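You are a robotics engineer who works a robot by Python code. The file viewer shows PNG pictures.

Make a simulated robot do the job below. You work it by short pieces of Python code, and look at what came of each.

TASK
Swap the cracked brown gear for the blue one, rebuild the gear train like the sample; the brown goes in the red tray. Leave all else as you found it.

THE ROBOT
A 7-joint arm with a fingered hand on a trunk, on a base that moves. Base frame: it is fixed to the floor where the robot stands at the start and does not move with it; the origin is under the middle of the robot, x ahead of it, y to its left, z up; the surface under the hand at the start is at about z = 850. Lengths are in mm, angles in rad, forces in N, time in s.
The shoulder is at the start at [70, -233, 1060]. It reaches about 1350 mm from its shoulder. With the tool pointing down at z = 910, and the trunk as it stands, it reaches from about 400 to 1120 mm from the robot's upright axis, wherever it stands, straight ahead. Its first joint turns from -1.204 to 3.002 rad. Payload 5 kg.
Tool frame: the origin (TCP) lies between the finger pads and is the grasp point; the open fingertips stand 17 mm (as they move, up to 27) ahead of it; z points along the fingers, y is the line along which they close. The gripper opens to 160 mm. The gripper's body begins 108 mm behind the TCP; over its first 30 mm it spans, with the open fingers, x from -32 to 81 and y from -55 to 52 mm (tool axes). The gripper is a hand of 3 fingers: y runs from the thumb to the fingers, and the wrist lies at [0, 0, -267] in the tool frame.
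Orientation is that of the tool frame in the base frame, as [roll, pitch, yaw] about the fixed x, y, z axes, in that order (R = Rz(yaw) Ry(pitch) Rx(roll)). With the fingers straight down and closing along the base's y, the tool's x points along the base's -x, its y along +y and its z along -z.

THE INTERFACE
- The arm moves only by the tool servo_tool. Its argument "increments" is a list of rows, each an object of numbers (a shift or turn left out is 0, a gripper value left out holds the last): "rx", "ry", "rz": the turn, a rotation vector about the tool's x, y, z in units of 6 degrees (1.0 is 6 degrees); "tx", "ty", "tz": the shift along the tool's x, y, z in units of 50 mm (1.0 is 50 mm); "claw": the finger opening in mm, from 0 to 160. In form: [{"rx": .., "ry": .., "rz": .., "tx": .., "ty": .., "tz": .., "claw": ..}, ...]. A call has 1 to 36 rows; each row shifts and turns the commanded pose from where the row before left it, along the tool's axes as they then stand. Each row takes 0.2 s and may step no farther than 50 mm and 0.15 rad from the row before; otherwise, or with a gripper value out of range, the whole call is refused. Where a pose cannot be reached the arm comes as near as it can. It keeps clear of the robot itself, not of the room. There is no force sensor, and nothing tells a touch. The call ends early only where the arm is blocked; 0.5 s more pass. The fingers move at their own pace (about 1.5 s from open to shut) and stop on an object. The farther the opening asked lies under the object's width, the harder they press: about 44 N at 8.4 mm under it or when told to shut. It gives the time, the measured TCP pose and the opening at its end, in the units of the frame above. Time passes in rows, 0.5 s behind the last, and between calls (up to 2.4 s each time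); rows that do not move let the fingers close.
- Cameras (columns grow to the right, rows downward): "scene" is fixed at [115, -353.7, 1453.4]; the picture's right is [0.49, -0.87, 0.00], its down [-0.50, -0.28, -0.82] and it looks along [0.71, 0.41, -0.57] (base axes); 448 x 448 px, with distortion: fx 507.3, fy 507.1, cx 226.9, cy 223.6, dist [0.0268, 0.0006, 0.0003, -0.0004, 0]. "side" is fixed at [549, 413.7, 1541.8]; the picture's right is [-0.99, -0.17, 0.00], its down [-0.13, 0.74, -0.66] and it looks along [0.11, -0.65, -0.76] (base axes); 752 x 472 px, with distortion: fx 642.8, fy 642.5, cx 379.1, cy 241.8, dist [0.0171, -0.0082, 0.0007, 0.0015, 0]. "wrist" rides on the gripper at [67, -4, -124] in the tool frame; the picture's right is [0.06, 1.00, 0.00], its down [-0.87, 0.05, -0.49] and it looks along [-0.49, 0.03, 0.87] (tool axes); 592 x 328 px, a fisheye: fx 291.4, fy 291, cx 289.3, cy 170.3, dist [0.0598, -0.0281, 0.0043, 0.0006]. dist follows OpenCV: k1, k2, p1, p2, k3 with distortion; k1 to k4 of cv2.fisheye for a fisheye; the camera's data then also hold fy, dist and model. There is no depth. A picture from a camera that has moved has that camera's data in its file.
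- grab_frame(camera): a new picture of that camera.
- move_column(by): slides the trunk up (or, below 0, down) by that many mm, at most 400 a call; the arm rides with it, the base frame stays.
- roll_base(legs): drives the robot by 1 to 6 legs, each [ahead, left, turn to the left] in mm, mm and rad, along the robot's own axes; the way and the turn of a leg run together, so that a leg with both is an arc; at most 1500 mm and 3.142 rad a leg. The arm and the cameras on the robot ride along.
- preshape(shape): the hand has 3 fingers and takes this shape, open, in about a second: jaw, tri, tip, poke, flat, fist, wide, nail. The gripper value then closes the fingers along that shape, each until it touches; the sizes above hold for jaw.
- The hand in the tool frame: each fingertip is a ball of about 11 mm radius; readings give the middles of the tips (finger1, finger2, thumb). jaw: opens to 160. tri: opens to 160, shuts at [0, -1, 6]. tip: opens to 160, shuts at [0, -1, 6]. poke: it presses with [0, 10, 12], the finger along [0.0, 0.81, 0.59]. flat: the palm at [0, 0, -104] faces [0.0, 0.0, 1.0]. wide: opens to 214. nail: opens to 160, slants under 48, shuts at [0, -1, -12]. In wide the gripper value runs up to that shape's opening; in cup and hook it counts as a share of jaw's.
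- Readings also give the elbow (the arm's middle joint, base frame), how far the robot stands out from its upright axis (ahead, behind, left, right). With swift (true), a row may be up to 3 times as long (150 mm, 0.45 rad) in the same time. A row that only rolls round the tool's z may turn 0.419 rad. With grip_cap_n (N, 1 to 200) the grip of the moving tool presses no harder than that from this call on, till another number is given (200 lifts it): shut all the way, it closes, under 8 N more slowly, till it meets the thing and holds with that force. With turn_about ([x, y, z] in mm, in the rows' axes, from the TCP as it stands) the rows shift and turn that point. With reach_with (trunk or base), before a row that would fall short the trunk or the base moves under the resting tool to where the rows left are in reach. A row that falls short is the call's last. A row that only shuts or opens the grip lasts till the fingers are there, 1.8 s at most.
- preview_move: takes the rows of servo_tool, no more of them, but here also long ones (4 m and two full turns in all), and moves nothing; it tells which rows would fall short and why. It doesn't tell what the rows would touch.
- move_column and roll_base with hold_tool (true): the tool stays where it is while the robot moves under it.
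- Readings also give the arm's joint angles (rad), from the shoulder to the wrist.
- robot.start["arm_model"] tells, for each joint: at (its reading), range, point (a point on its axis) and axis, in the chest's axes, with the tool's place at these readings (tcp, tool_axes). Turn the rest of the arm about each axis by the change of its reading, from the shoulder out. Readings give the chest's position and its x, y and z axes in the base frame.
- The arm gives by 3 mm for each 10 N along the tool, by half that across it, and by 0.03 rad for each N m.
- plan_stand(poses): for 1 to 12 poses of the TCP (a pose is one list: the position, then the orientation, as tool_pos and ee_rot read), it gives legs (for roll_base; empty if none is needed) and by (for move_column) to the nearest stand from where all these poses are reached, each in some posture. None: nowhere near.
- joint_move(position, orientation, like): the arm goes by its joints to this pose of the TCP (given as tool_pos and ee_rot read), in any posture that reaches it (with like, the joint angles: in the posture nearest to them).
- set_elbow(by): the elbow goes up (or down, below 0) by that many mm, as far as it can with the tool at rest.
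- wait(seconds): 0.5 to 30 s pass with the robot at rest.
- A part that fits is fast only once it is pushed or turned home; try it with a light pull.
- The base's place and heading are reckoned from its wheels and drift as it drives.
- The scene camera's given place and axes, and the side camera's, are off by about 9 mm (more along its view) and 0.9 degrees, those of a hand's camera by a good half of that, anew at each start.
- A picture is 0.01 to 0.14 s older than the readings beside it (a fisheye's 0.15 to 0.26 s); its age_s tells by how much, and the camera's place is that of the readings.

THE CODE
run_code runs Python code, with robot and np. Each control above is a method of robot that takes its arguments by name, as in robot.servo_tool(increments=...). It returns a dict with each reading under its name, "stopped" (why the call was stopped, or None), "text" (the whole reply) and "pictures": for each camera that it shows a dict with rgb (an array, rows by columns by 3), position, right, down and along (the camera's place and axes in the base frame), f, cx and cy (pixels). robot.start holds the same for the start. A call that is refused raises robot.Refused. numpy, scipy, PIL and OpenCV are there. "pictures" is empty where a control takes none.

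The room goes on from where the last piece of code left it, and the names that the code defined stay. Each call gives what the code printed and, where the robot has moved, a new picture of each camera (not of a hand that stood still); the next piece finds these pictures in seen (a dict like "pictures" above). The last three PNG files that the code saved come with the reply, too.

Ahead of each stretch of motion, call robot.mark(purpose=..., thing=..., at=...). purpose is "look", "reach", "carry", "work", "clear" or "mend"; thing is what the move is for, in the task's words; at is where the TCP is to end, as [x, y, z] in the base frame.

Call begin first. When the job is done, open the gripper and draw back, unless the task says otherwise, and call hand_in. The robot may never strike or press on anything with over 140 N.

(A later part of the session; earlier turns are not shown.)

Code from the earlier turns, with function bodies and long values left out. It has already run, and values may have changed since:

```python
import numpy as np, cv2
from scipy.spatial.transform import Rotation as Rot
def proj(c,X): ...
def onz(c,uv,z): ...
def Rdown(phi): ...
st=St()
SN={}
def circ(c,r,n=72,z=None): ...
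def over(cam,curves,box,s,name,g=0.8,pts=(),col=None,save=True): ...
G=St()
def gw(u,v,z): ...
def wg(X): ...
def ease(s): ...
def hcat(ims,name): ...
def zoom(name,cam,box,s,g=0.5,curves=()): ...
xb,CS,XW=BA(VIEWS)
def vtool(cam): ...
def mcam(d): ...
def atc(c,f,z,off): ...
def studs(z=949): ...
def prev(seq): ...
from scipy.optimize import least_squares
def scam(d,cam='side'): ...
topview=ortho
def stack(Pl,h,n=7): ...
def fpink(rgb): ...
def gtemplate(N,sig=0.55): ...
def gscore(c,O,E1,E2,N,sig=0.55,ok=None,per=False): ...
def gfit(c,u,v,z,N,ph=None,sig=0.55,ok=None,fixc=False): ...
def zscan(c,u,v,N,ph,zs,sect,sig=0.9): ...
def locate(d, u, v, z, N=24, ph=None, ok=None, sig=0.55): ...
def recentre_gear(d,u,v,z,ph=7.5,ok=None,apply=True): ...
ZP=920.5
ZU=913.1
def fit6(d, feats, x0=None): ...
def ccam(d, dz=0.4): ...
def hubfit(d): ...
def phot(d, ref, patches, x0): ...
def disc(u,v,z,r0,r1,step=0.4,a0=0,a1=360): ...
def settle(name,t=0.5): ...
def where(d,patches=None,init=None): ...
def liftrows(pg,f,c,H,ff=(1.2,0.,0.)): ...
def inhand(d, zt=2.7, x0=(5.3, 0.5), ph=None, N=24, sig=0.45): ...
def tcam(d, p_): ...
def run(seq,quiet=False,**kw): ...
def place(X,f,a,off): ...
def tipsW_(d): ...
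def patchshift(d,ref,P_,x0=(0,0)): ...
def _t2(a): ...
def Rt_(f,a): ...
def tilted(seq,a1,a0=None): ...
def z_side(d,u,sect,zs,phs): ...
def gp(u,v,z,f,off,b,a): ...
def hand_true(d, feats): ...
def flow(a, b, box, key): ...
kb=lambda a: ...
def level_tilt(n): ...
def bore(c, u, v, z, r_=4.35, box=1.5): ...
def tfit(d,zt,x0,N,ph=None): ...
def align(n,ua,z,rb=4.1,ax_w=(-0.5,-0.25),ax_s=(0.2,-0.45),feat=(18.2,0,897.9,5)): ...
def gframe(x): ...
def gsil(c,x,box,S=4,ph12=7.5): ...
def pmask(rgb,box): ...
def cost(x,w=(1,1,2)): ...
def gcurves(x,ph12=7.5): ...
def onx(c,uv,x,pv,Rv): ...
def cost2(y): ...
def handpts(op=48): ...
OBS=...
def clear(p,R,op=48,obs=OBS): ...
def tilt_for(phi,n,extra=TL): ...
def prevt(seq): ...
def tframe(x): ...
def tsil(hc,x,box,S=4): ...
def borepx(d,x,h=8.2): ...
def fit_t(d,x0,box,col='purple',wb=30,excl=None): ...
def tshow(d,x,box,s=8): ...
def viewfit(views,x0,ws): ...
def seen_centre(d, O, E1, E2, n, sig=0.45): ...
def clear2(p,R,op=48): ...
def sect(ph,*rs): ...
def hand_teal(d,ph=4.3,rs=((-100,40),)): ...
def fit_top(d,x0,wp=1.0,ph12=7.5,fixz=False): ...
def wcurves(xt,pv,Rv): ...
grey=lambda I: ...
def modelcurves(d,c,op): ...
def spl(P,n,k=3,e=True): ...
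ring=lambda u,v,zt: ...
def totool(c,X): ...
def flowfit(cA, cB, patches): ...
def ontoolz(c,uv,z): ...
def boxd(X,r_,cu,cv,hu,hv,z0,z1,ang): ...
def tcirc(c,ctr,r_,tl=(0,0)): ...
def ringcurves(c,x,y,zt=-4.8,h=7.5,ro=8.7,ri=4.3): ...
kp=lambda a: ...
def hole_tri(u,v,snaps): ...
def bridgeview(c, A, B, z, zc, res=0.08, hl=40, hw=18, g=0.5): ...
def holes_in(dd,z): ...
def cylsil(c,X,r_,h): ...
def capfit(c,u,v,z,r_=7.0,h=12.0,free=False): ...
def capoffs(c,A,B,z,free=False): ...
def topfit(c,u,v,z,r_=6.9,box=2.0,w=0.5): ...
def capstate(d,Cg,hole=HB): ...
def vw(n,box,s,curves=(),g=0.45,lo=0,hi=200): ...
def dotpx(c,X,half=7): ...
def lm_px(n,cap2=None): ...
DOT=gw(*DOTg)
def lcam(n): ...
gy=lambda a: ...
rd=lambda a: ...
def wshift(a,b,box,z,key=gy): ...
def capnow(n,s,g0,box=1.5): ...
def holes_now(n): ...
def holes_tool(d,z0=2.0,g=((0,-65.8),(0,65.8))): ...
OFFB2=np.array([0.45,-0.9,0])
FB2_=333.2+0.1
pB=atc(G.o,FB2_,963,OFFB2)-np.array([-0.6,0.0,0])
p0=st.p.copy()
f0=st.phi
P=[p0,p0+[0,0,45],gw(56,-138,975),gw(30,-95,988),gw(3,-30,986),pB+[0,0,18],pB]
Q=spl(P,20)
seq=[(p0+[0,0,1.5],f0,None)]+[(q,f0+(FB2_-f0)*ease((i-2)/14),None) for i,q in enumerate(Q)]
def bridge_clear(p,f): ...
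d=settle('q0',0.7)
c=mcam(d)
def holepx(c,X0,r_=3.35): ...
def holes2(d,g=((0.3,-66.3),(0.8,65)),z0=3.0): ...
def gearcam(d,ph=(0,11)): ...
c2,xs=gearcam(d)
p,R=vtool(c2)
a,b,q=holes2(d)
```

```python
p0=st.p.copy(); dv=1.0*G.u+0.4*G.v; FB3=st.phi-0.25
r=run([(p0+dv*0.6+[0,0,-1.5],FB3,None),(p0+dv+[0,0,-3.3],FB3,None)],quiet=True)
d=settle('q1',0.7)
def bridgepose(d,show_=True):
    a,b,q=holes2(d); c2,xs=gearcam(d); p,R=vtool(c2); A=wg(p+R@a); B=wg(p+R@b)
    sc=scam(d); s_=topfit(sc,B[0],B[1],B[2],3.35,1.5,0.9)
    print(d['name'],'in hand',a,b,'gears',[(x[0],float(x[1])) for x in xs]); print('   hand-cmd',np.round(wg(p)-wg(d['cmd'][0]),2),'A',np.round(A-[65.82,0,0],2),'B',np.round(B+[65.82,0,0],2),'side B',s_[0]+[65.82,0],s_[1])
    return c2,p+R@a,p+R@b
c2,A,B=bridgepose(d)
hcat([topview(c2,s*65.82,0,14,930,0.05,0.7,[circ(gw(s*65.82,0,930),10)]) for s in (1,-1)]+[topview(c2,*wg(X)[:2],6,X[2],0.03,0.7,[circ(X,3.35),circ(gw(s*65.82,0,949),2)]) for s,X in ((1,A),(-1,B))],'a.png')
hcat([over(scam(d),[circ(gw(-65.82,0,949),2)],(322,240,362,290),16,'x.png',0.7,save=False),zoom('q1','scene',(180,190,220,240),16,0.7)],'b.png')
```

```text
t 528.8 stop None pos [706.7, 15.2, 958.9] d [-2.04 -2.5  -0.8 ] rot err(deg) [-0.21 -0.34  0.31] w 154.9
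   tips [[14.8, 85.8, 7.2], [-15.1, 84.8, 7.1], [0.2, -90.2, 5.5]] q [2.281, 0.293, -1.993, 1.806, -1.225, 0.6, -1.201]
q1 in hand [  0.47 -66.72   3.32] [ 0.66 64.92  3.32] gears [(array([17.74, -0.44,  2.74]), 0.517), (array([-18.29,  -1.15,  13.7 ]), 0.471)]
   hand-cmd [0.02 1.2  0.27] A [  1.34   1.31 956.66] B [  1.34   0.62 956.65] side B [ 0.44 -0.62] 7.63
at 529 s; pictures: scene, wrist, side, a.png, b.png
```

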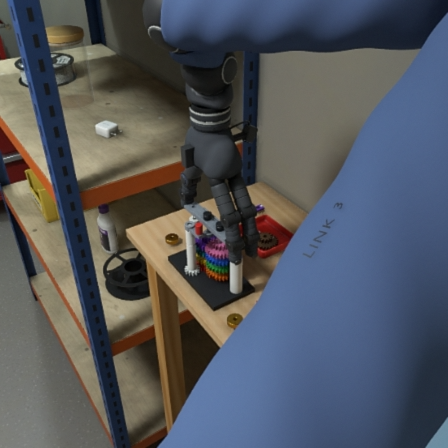

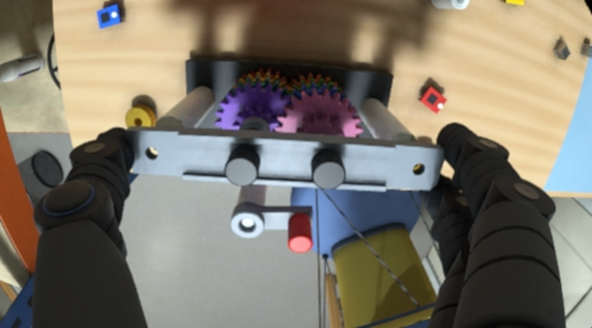

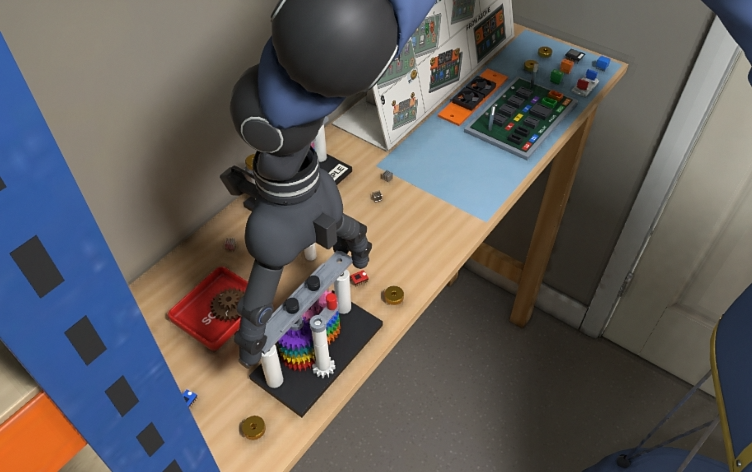

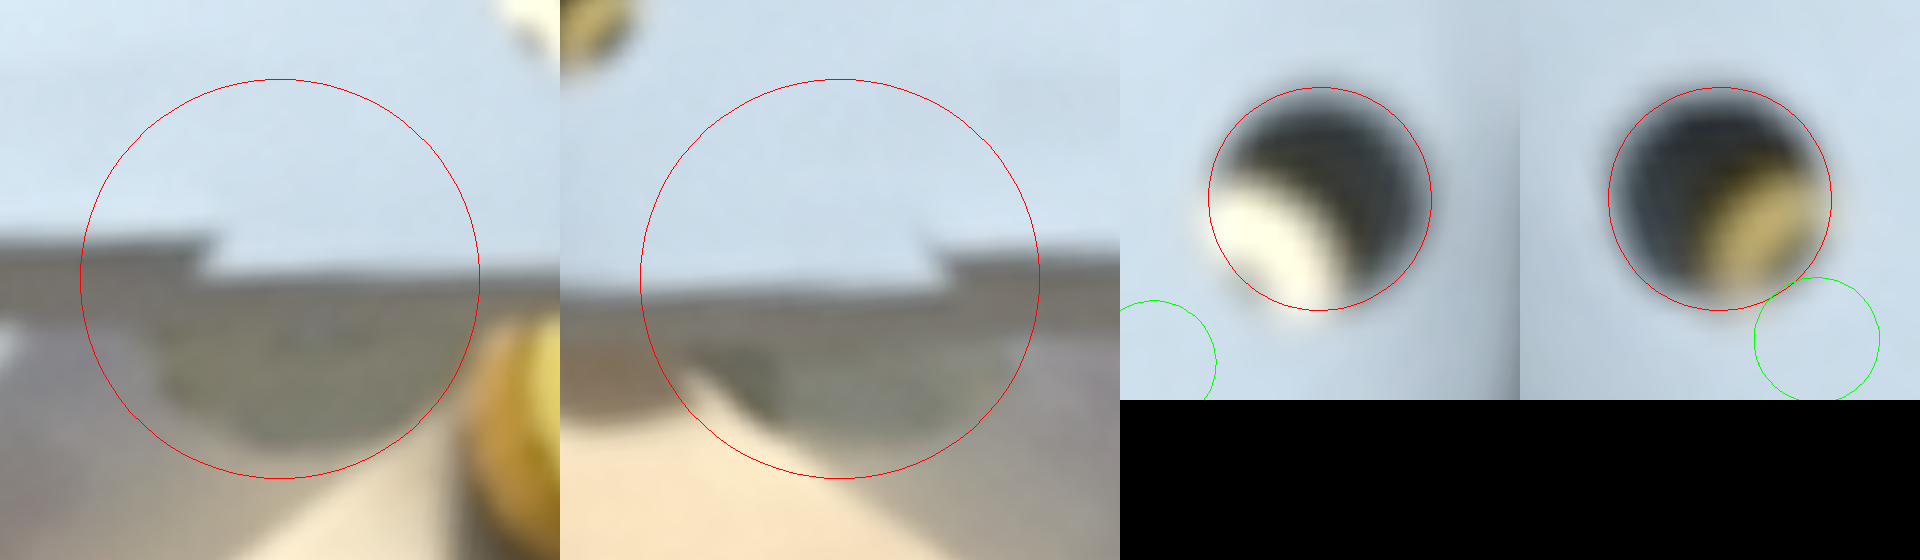

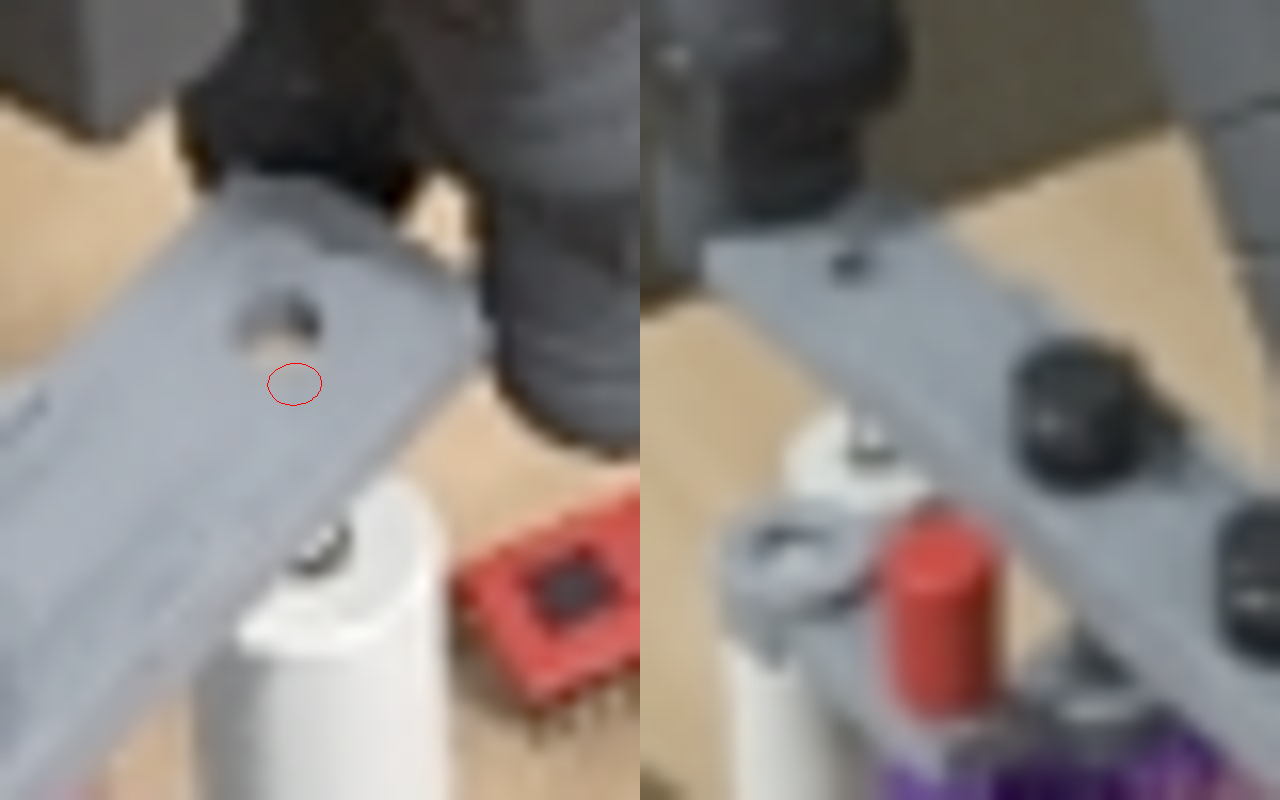

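```python
def brightpx(c,q,half=6,fr=0.7,blue=True):
    q=np.array(q,float)
    for it in range(3):
        x0,y0=int(round(q[0]))-half,int(round(q[1]))-half; a=c['rgb'][y0:y0+2*half+1,x0:x0+2*half+1].astype(float)
        w=a.min(2) if blue else a.mean(2); w=np.clip(w-(fr*w.max()+(1-fr)*w.min()),0,None); yy,xx=np.mgrid[y0:y0+2*half+1,x0:x0+2*half+1]; w=w*(np.hypot(xx-q[0],yy-q[1])<half); q=np.array([(w*xx).sum(),(w*yy).sum()])/w.sum()
    return q
cq=mcam(SN['q0'])
L3={'hub':gw(17.6,36.7,959),'bdot':DOT.copy(),'rdot':np.ravel(onz(cq,(437,104.8),861.5))}
def marks(n):
    c=mcam(SN[n]); out={}
    t=topfit(c,*wg(L3['hub'])[:2],959,r_=8.9,box=2.0,w=0.5); out['hub']=proj(c,gw(*t[0],959))[0]
    out['bdot']=brightpx(c,proj(c,L3['bdot'])[0],4); out['rdot']=brightpx(c,proj(c,L3['rdot'])[0],3)
    return c,out
ims=[]
for n in ('c0','c1','c3','c4','q0','q1'):
    c,m=marks(n); row=[n]
    for k,z in (('hub',959),('bdot',861.5),('rdot',861.5)): row.append(np.round(wg(np.ravel(onz(c,m[k],z)))[:2],2))
    if n in ('c0','c1','c3'):
        for s in (1,-1):
            qs=brightpx(c,proj(c,gw(s*65.82,0,949))[0],5,0.6,False); row.append(np.round(wg(np.ravel(onz(c,qs,949)))[:2],2))
    print(*row,np.round(wg(vtool(c)[0])-wg(SN[n]['cmd'][0]),2))
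    x,y=m['hub'].astype(int); ims.append(over(c,[circ(np.ravel(onz(c,m['hub'],959)),8.9)],(x-27,y-27,x+27,y+27),6,'x.png',0.9,save=False))
hcat(ims,'a.png')
ims=[]
for n in ('c1','c3'):
    c=mcam(SN[n]); ims+=[topview(c,s*65.82,0,7,949,0.03,0.8,[circ(gw(s*65.82,0,949),2),circ(gw(s*65.82,0,948),3)]) for s in (1,-1)]
hcat(ims,'b.png')
```

```text
c0 [18.31 37.61] [136.71 -68.42] [-124.53  -10.53] [66.05  0.36] [-66.72   1.61] [ 0.5  -0.23  0.56]
c1 [17.77 37.  ] [135.9  -67.87] [-123.43  -11.69] [65.21  0.18] [-65.74   0.65] [-0.02 -0.1   0.05]
c3 [18.24 36.55] [139.37 -69.22] [-126.85  -11.1 ] [68.05  2.06] [-68.56   2.31] [ 0.52 -0.85  1.2 ]
c4 [18.61 38.13] [137.14 -68.46] [-125.32  -11.19] [0.14 0.42 0.14]
q0 [18.63 38.12] [137.7  -68.42] [-124.03  -11.31] [-1.02  0.07 -0.19]
q1 [19.36 38.58] [138.51 -68.47] [-123.68  -11.32] [-0.25  0.4   0.27]
at 529 s; pictures: a.png, b.png
```

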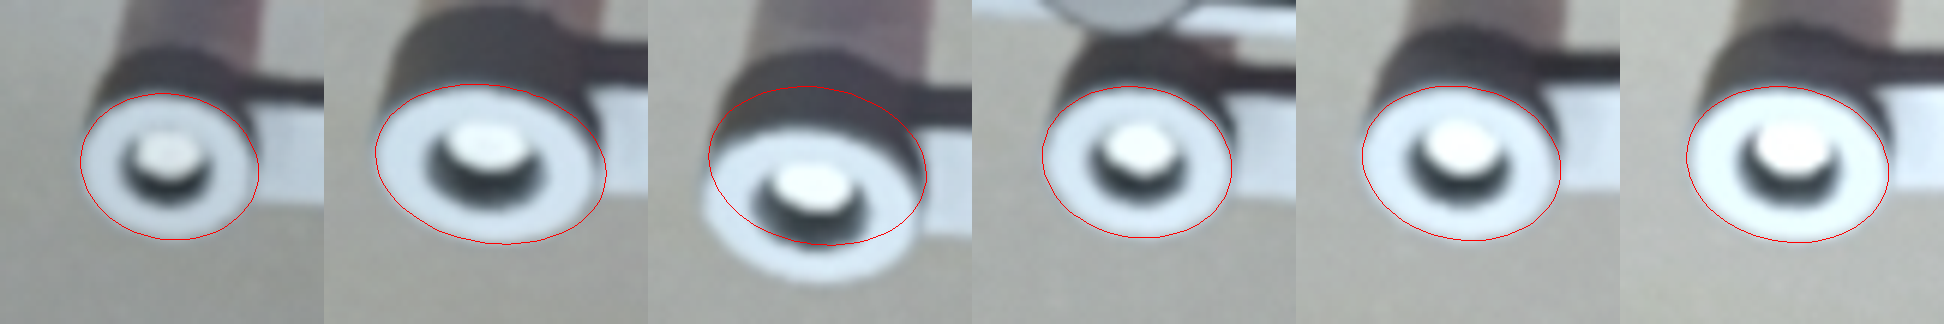

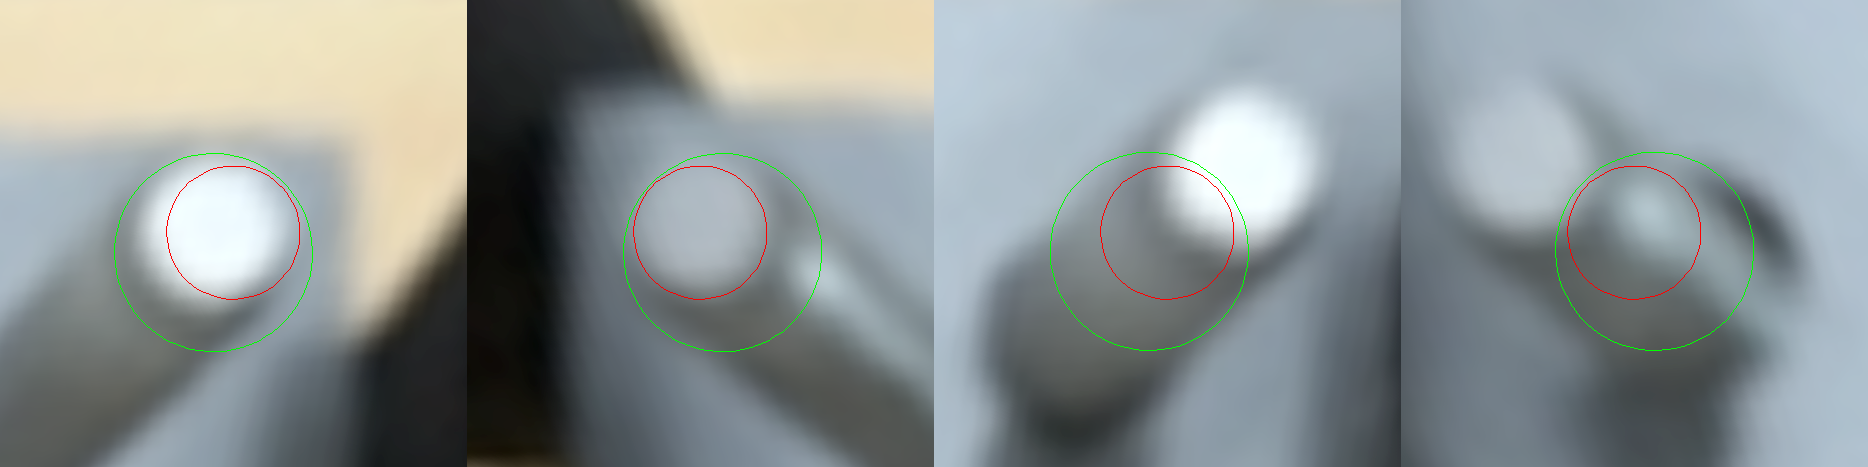

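```python
def movecam(c,x):
    p,R=vtool(c); Rr=Rot.from_rotvec(np.radians(x[3:6]) if len(x)>3 else [0,0,0]).as_matrix()
    return dict(c,position=p+x[:3]+Rr@(c['position']-p),right=Rr@c['right'],down=Rr@c['down'],along=Rr@c['along'])
ref={}
for n in ('c0','c1'):
    c,m=marks(n)
    m['sA']=brightpx(c,proj(c,gw(65.82,0,949))[0],5,0.6,False)
    t=topfit(c,-65.82,0.3,949,r_=2.2,box=1.0,w=0.4); m['sB']=proj(c,gw(*t[0],949))[0]; ref[n]=(c,m); print(n,t)
names=['hub','bdot','rdot']
def resid(x):
    X=x[:9].reshape(3,3); out=[]
    for i,n in enumerate(('c0','c1')):
        c,m=ref[n]; y=x[9+6*i:15+6*i]; c2=movecam(c,y)
        out+=[(proj(c2,X)-np.array([m[k] for k in names])).ravel()/0.15,(proj(c2,np.array([gw(65.82,0,949),gw(-65.82,0,949)]))-np.array([m['sA'],m['sB']])).ravel()/0.25,y[:3]/1.0,y[3:]/0.12]
    out.append((X[:,2]-[959,861.5,861.5])/0.7); return np.concatenate(out)
so=least_squares(resid,np.r_[np.array([L3[k] for k in names]).ravel(),np.zeros(12)]); LX=so.x[:9].reshape(3,3); print(np.round(wg(LX),2),np.round(so.x[9:],2),round(so.cost,1))
def bridgepose(d):
    c,m=marks(d['name']); q=np.array([m[k] for k in names])
    s=least_squares(lambda y:np.r_[(proj(movecam(c,y),LX)-q).ravel()/0.2,y[:3]/1.0,y[3:]/0.12],np.zeros(6)); c2=movecam(c,s.x)
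    a,b,_=holes2(d); p,R=vtool(c2); A=wg(p+R@a); B=wg(p+R@b); s_=topfit(scam(d),B[0],B[1],B[2],3.35,1.5,0.9)
    print(d['name'],'fit',np.round(s.x,2),round(s.cost,1),'in hand',a,b); print('   hand-cmd',np.round(wg(p)-wg(d['cmd'][0]),2),'A',np.round(A-[65.82,0,0],2),'B',np.round(B+[65.82,0,0],2),'side B',s_[0]+[65.82,0],s_[1])
    return c2,p+R@a,p+R@b
for n in ('q0','q1'): c2,A,B=bridgepose(SN[n])
print('side stud B top, bare:',wg(np.ravel(onz(CS['side'],brightpx(scam(SN['o1']),proj(CS['side'],gw(-65.82,0,949))[0],2,0.3,False),949))))
hcat([topview(scam(SN['o1']),-65.82,0,9,949,0.03,0.9,[circ(gw(-65.82,0,949),2.2),circ(gw(-65.82,0,948),3),circ(gw(-65.82,0,930),3)]),topview(scam(SN['q1']),-65.82,0,9,B[2],0.03,0.9,[circ(gw(-65.82,0,B[2]),3.35)])]+[topview(c2,s*65.82,0,14,930,0.07,0.7,[circ(gw(s*65.82,0,930),10)]) for s in (1,-1)],'a.png')
```

```text
c0 (array([-66.3 ,   0.98]), 6.64)
c1 (array([-66.03,   0.41]), 7.2)
[[  18.08   36.25  959.64]
 [ 136.88  -68.31  861.16]
 [-123.8   -11.71  860.89]] [ 0.24 -0.09 -1.01  0.04 -0.12  0.22  0.58  0.1   0.4   0.05  0.04 -0.01] 7.8
q0 fit [ 0.03 -0.28 -1.4   0.01  0.03  0.06] 1.3 in hand [  0.55 -66.66   3.37] [ 0.61 64.98  3.37]
   hand-cmd [-1.26 -0.09 -1.59] A [ -1.03  -0.42 958.  ] B [ -1.03  -1.05 958.08] side B [-1.35 -1.61] 7.53
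q1 fit [-0.26 -0.88 -1.84  0.05  0.04  0.05] 3.1 in hand [  0.47 -66.72   3.32] [ 0.66 64.92  3.32]
   hand-cmd [-1.16  0.24 -1.57] A [  0.16   0.41 954.85] B [  0.16  -0.39 954.77] side B [-0.69 -1.65] 7.63
side stud B top, bare: [-69.03  -1.49 949.  ]
at 529 s; pictures: a.png
```

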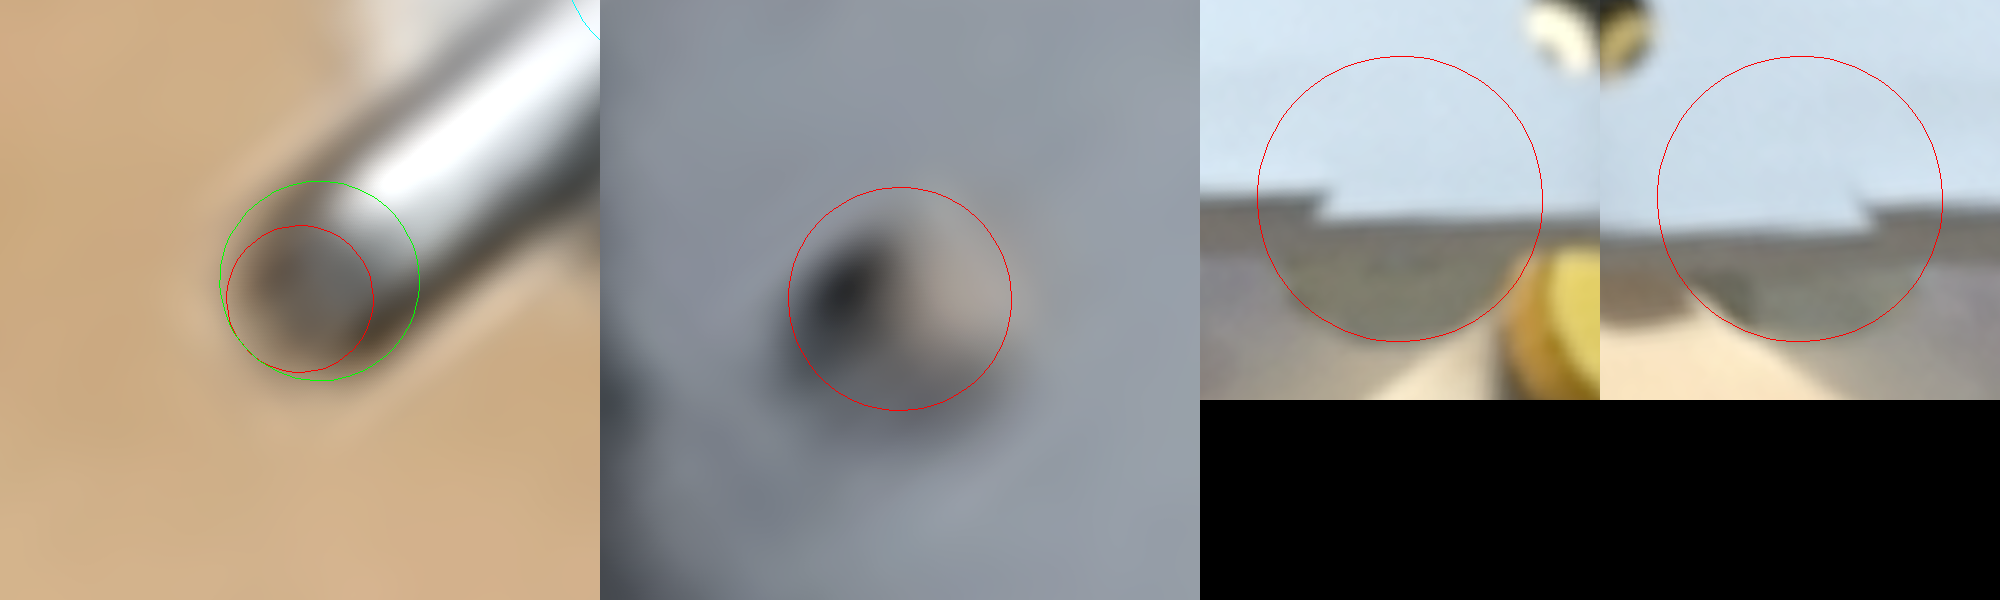

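```python
p0=st.p.copy(); dv=0.15*G.v-0.1*G.u; FB3=st.phi-0.35
r=run([(p0+dv+[0,0,-z],FB3,None) for z in (0.2,1.2,2.4,3.7,5.0)],quiet=True)
d=settle('q2',0.7)
c2,A,B=bridgepose(d)
over(c2,studs(),(80,40,520,260),4,'a.png',0.7)
bridgeview(c2,A,B,0,11.5,0.09,g=0.6).save('b.png')
hcat([zoom('q2','side',(245,240,365,370),7,0.7),zoom('q2','scene',(175,190,265,305),8,0.7)],'c.png')
```

```text
t 530.8 stop None pos [706.1, 15.9, 955.3] d [-2.44 -1.8   0.6 ] rot err(deg) [-0.27 -0.44  0.13] w 156.3
   tips [[14.8, 85.8, 7.2], [-15.1, 84.8, 7.1], [-0.4, -89.1, 5.9]] q [2.274, 0.291, -1.993, 1.808, -1.223, 0.593, -1.19]
q2 fit [ 0.24  1.07 -1.9   0.09  0.01 -0.02] 3.0 in hand [  0.57 -66.32   3.7 ] [ 0.69 65.32  3.7 ]
   hand-cmd [-0.57 -0.05 -0.57] A [  0.25  -0.38 950.49] B [  0.26   0.05 950.37] side B [ 0.14 -0.88] 9.66
at 531 s; pictures: scene, wrist, side, a.png, b.png, c.png
```

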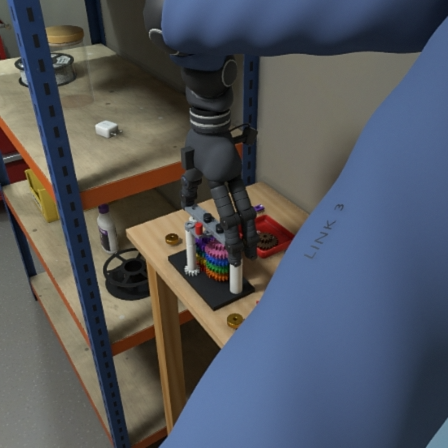

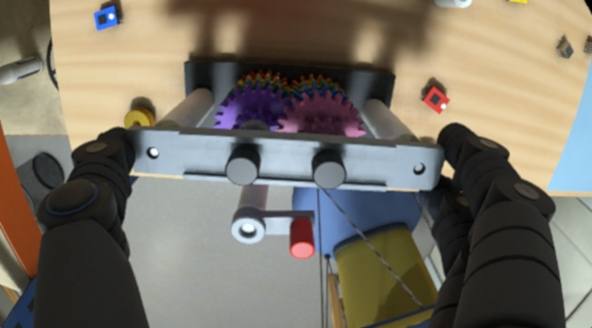

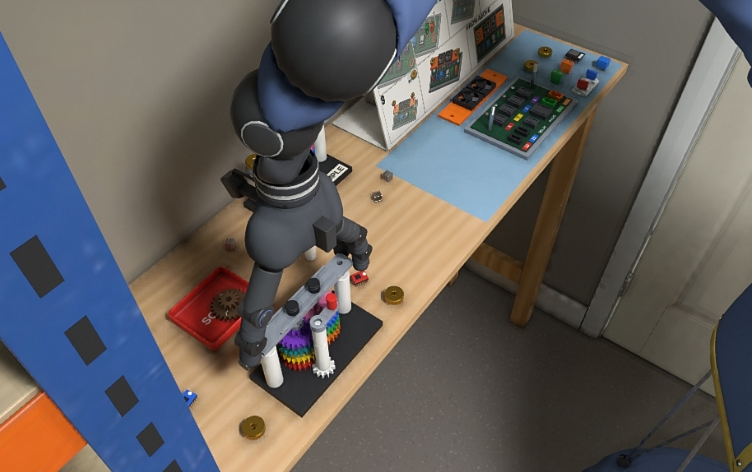

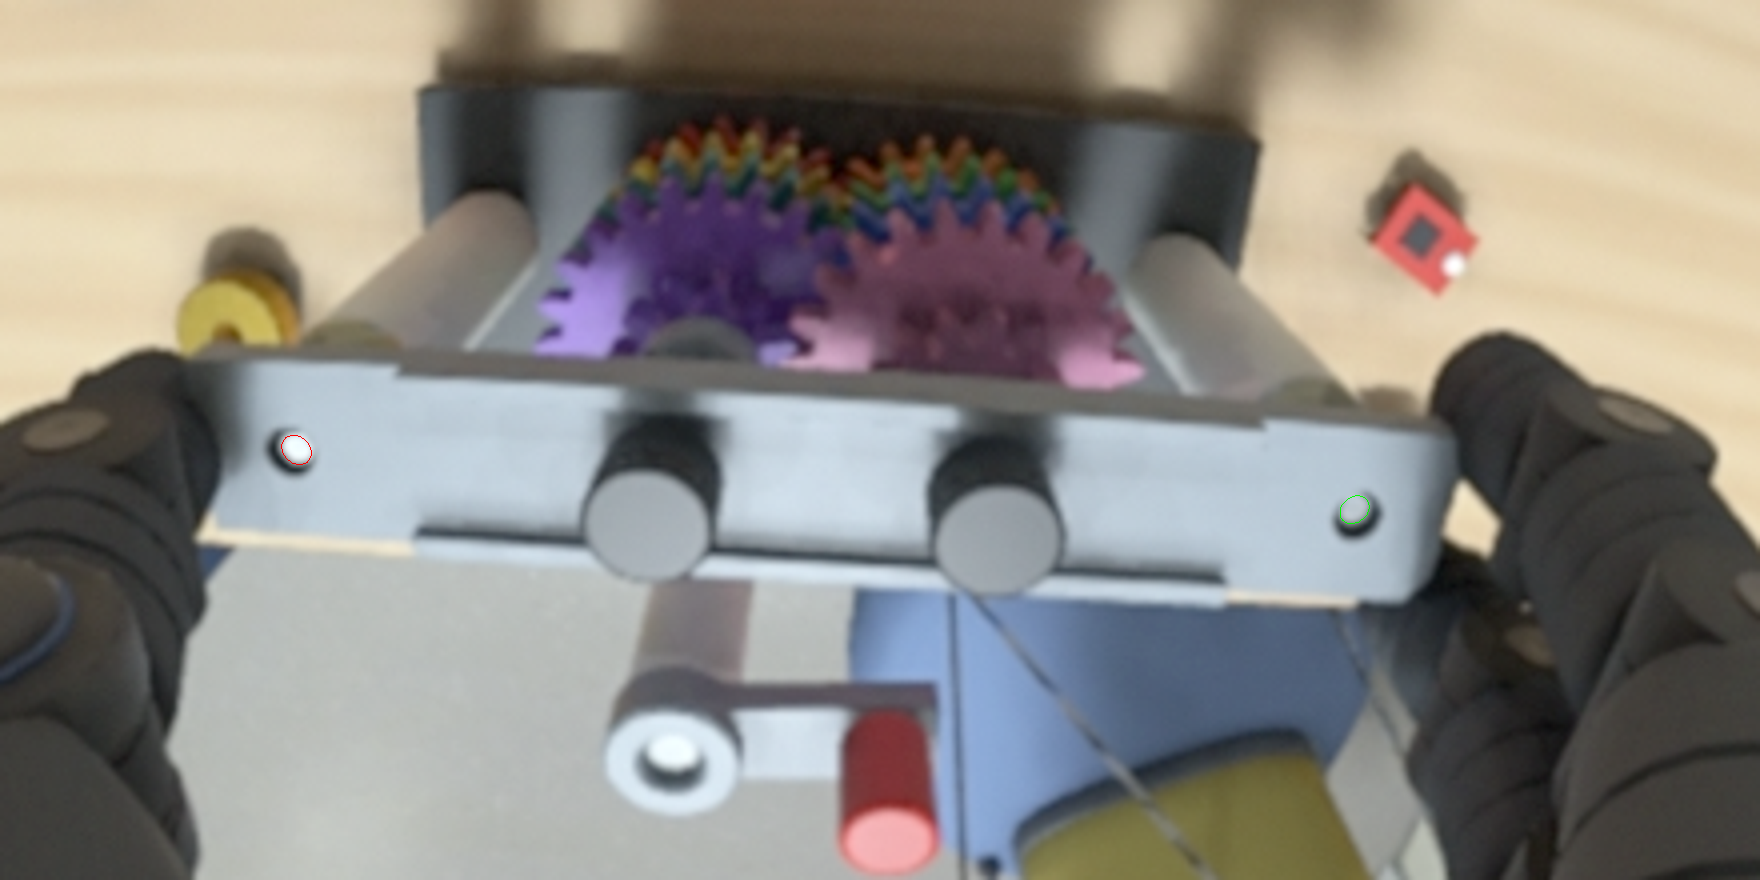

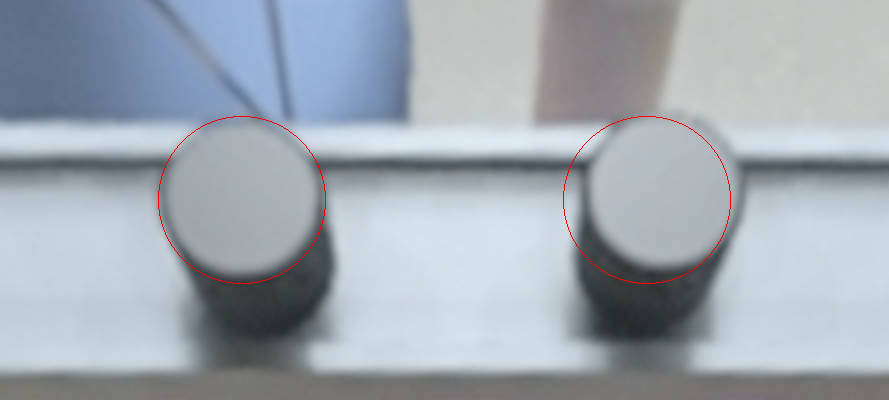

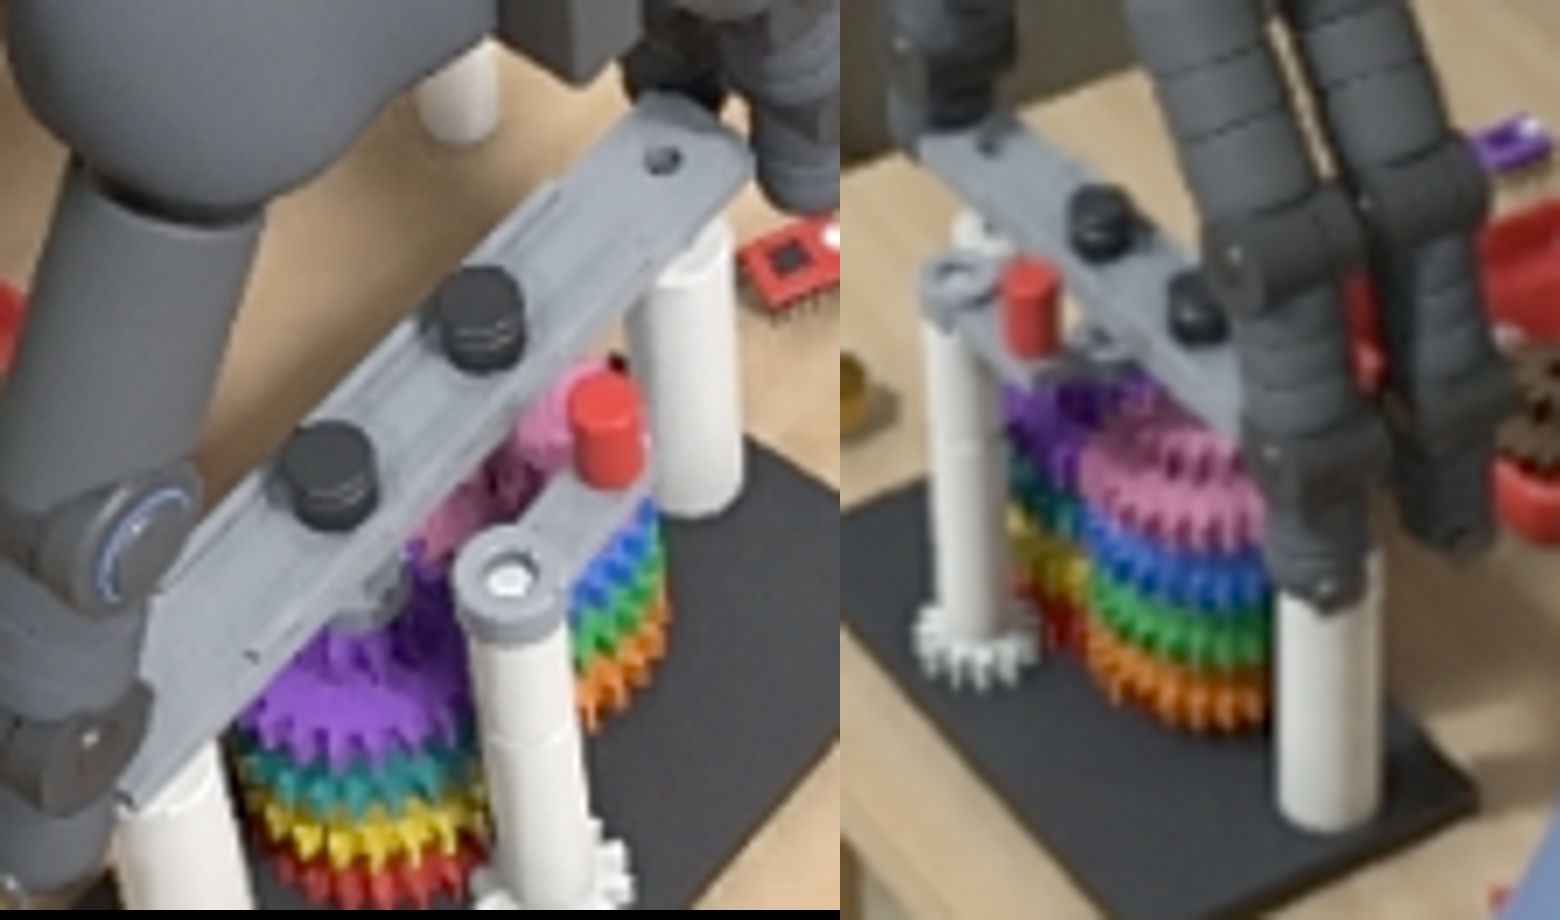

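```python
p0=st.p.copy(); f_=st.phi
r=run([(p0+[0,0,-z],f_,None) for z in (1.5,3,4.5,6,7,7.8,8.6,9.4,10.2)],quiet=True)
d=settle('q3',0.7)
c,m=marks('q3'); q=np.array([m[k] for k in names])
def camfit(n):
    c,m=marks(n); q=np.array([m[k] for k in names]); s=least_squares(lambda y:np.r_[(proj(movecam(c,y),LX)-q).ravel()/0.2,y[:3]/1.0,y[3:]/0.12],np.zeros(6)); c2=movecam(c,s.x)
    print(n,'hand',np.round(wg(vtool(c2)[0]),2),'cmd',np.round(wg(SN[n]['cmd'][0]),2),round(s.cost,1)); return c2
c2=camfit('q3')
hcat([zoom(n,'wrist',(205,115,365,205),6,0.7) for n in ('q2','q3')],'a.png')
over(c2,studs(),(80,40,520,260),4,'b.png',0.7)
hcat([zoom('q3','side',(245,240,365,370),7,0.7),zoom('q3','scene',(175,190,265,305),8,0.7)],'c.png')
```

```text
t 533.4 stop None pos [706.0, 15.7, 945.1] d [-2.54 -2.    0.6 ] rot err(deg) [ 0.   -0.32  0.08] w 156.2
   tips [[14.8, 85.8, 7.2], [-15.1, 84.8, 7.1], [-0.4, -89.1, 5.9]] q [2.262, 0.295, -1.993, 1.819, -1.216, 0.578, -1.178]
q3 hand [ -0.27   1.24 944.05] cmd [  0.32   0.53 944.5 ] 3.1
at 533 s; pictures: scene, wrist, side, a.png, b.png, c.png
```

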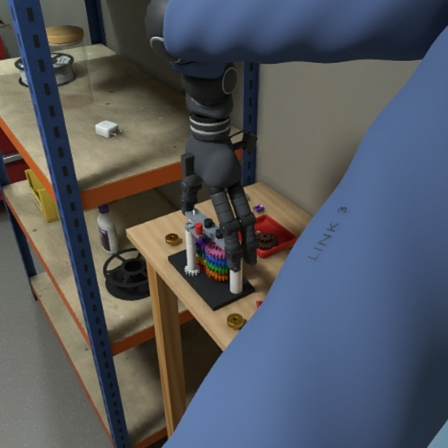

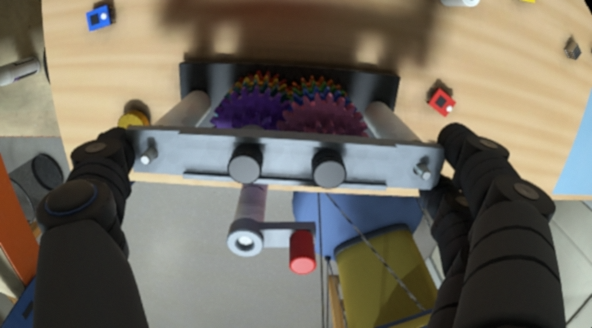

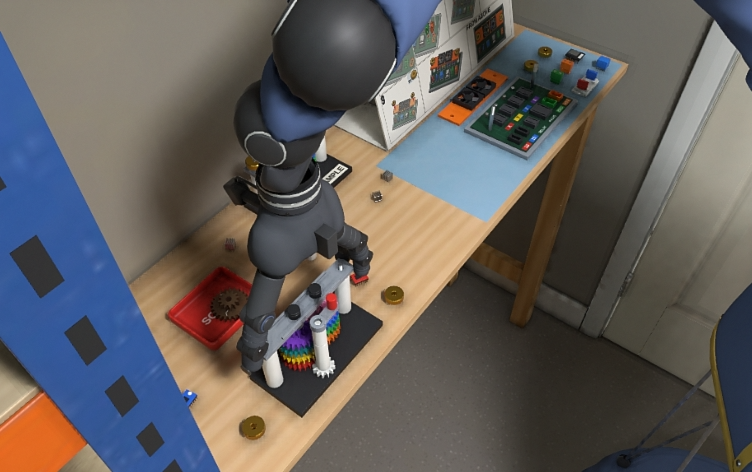

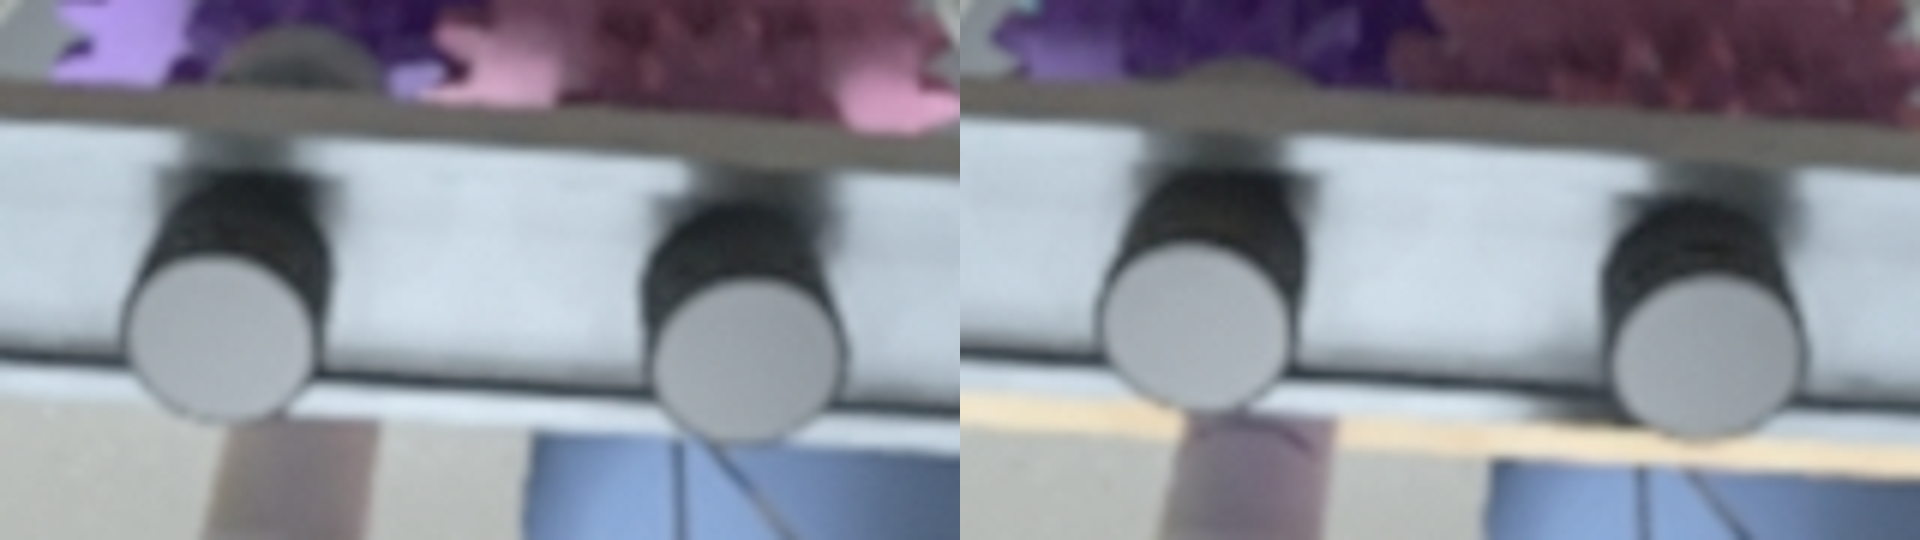

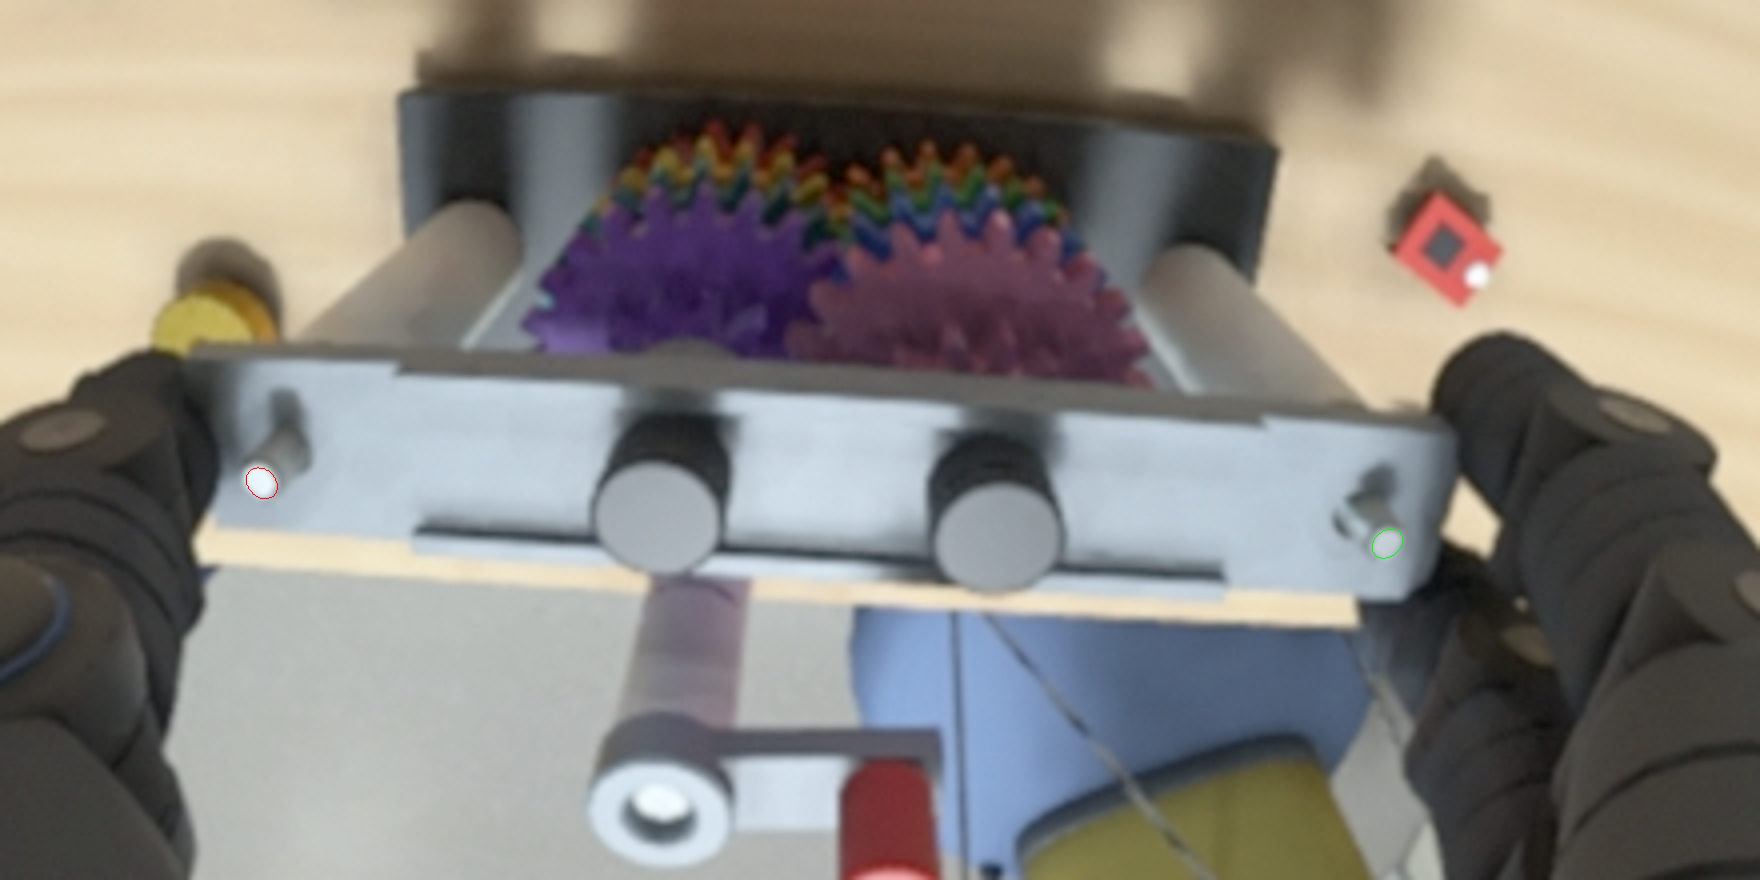

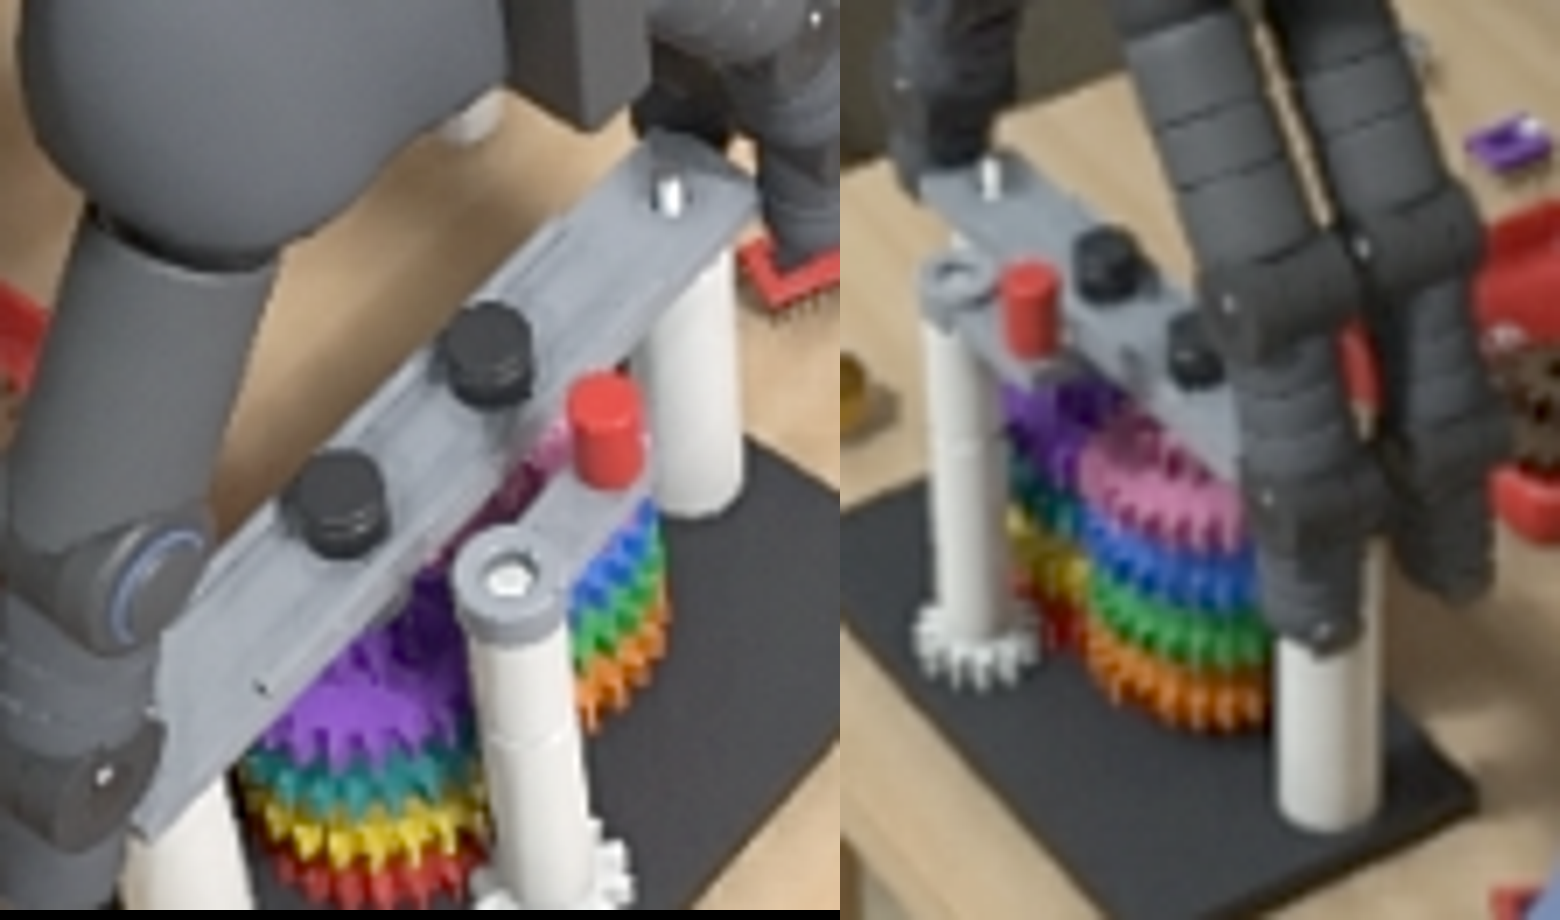

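```python
p0=st.p.copy()
r=run([(p0+[0,0,-z],f_,None) for z in (1.2,2.4,3.6,4.8,5.9)],quiet=True)
d=settle('q4',0.7)
c2=camfit('q4')
hcat([zoom(n,'wrist',(205,115,365,205),6,0.7) for n in ('q3','q4')],'a.png')
over(c2,studs()+[circ(gw(s*18.2,0,947),7) for s in (1,-1)],(80,40,520,260),4,'b.png',0.7)
hcat([zoom(n,'side',(255,255,365,370),8,0.7) for n in ('c1','q4')],'c.png')
```

```text
t 535.3 stop None pos [706.3, 14.7, 939.4] d [-2.24 -3.    0.8 ] rot err(deg) [ 0.15 -0.4   0.19] w 156.2
   tips [[14.8, 85.8, 7.2], [-15.1, 84.8, 7.1], [-0.4, -89.1, 5.9]] q [2.262, 0.295, -2.004, 1.824, -1.199, 0.572, -1.173]
q4 hand [ -0.61   0.54 938.98] cmd [  0.32   0.53 938.6 ] 3.4
at 535 s; pictures: scene, wrist, side, a.png, b.png, c.png
```

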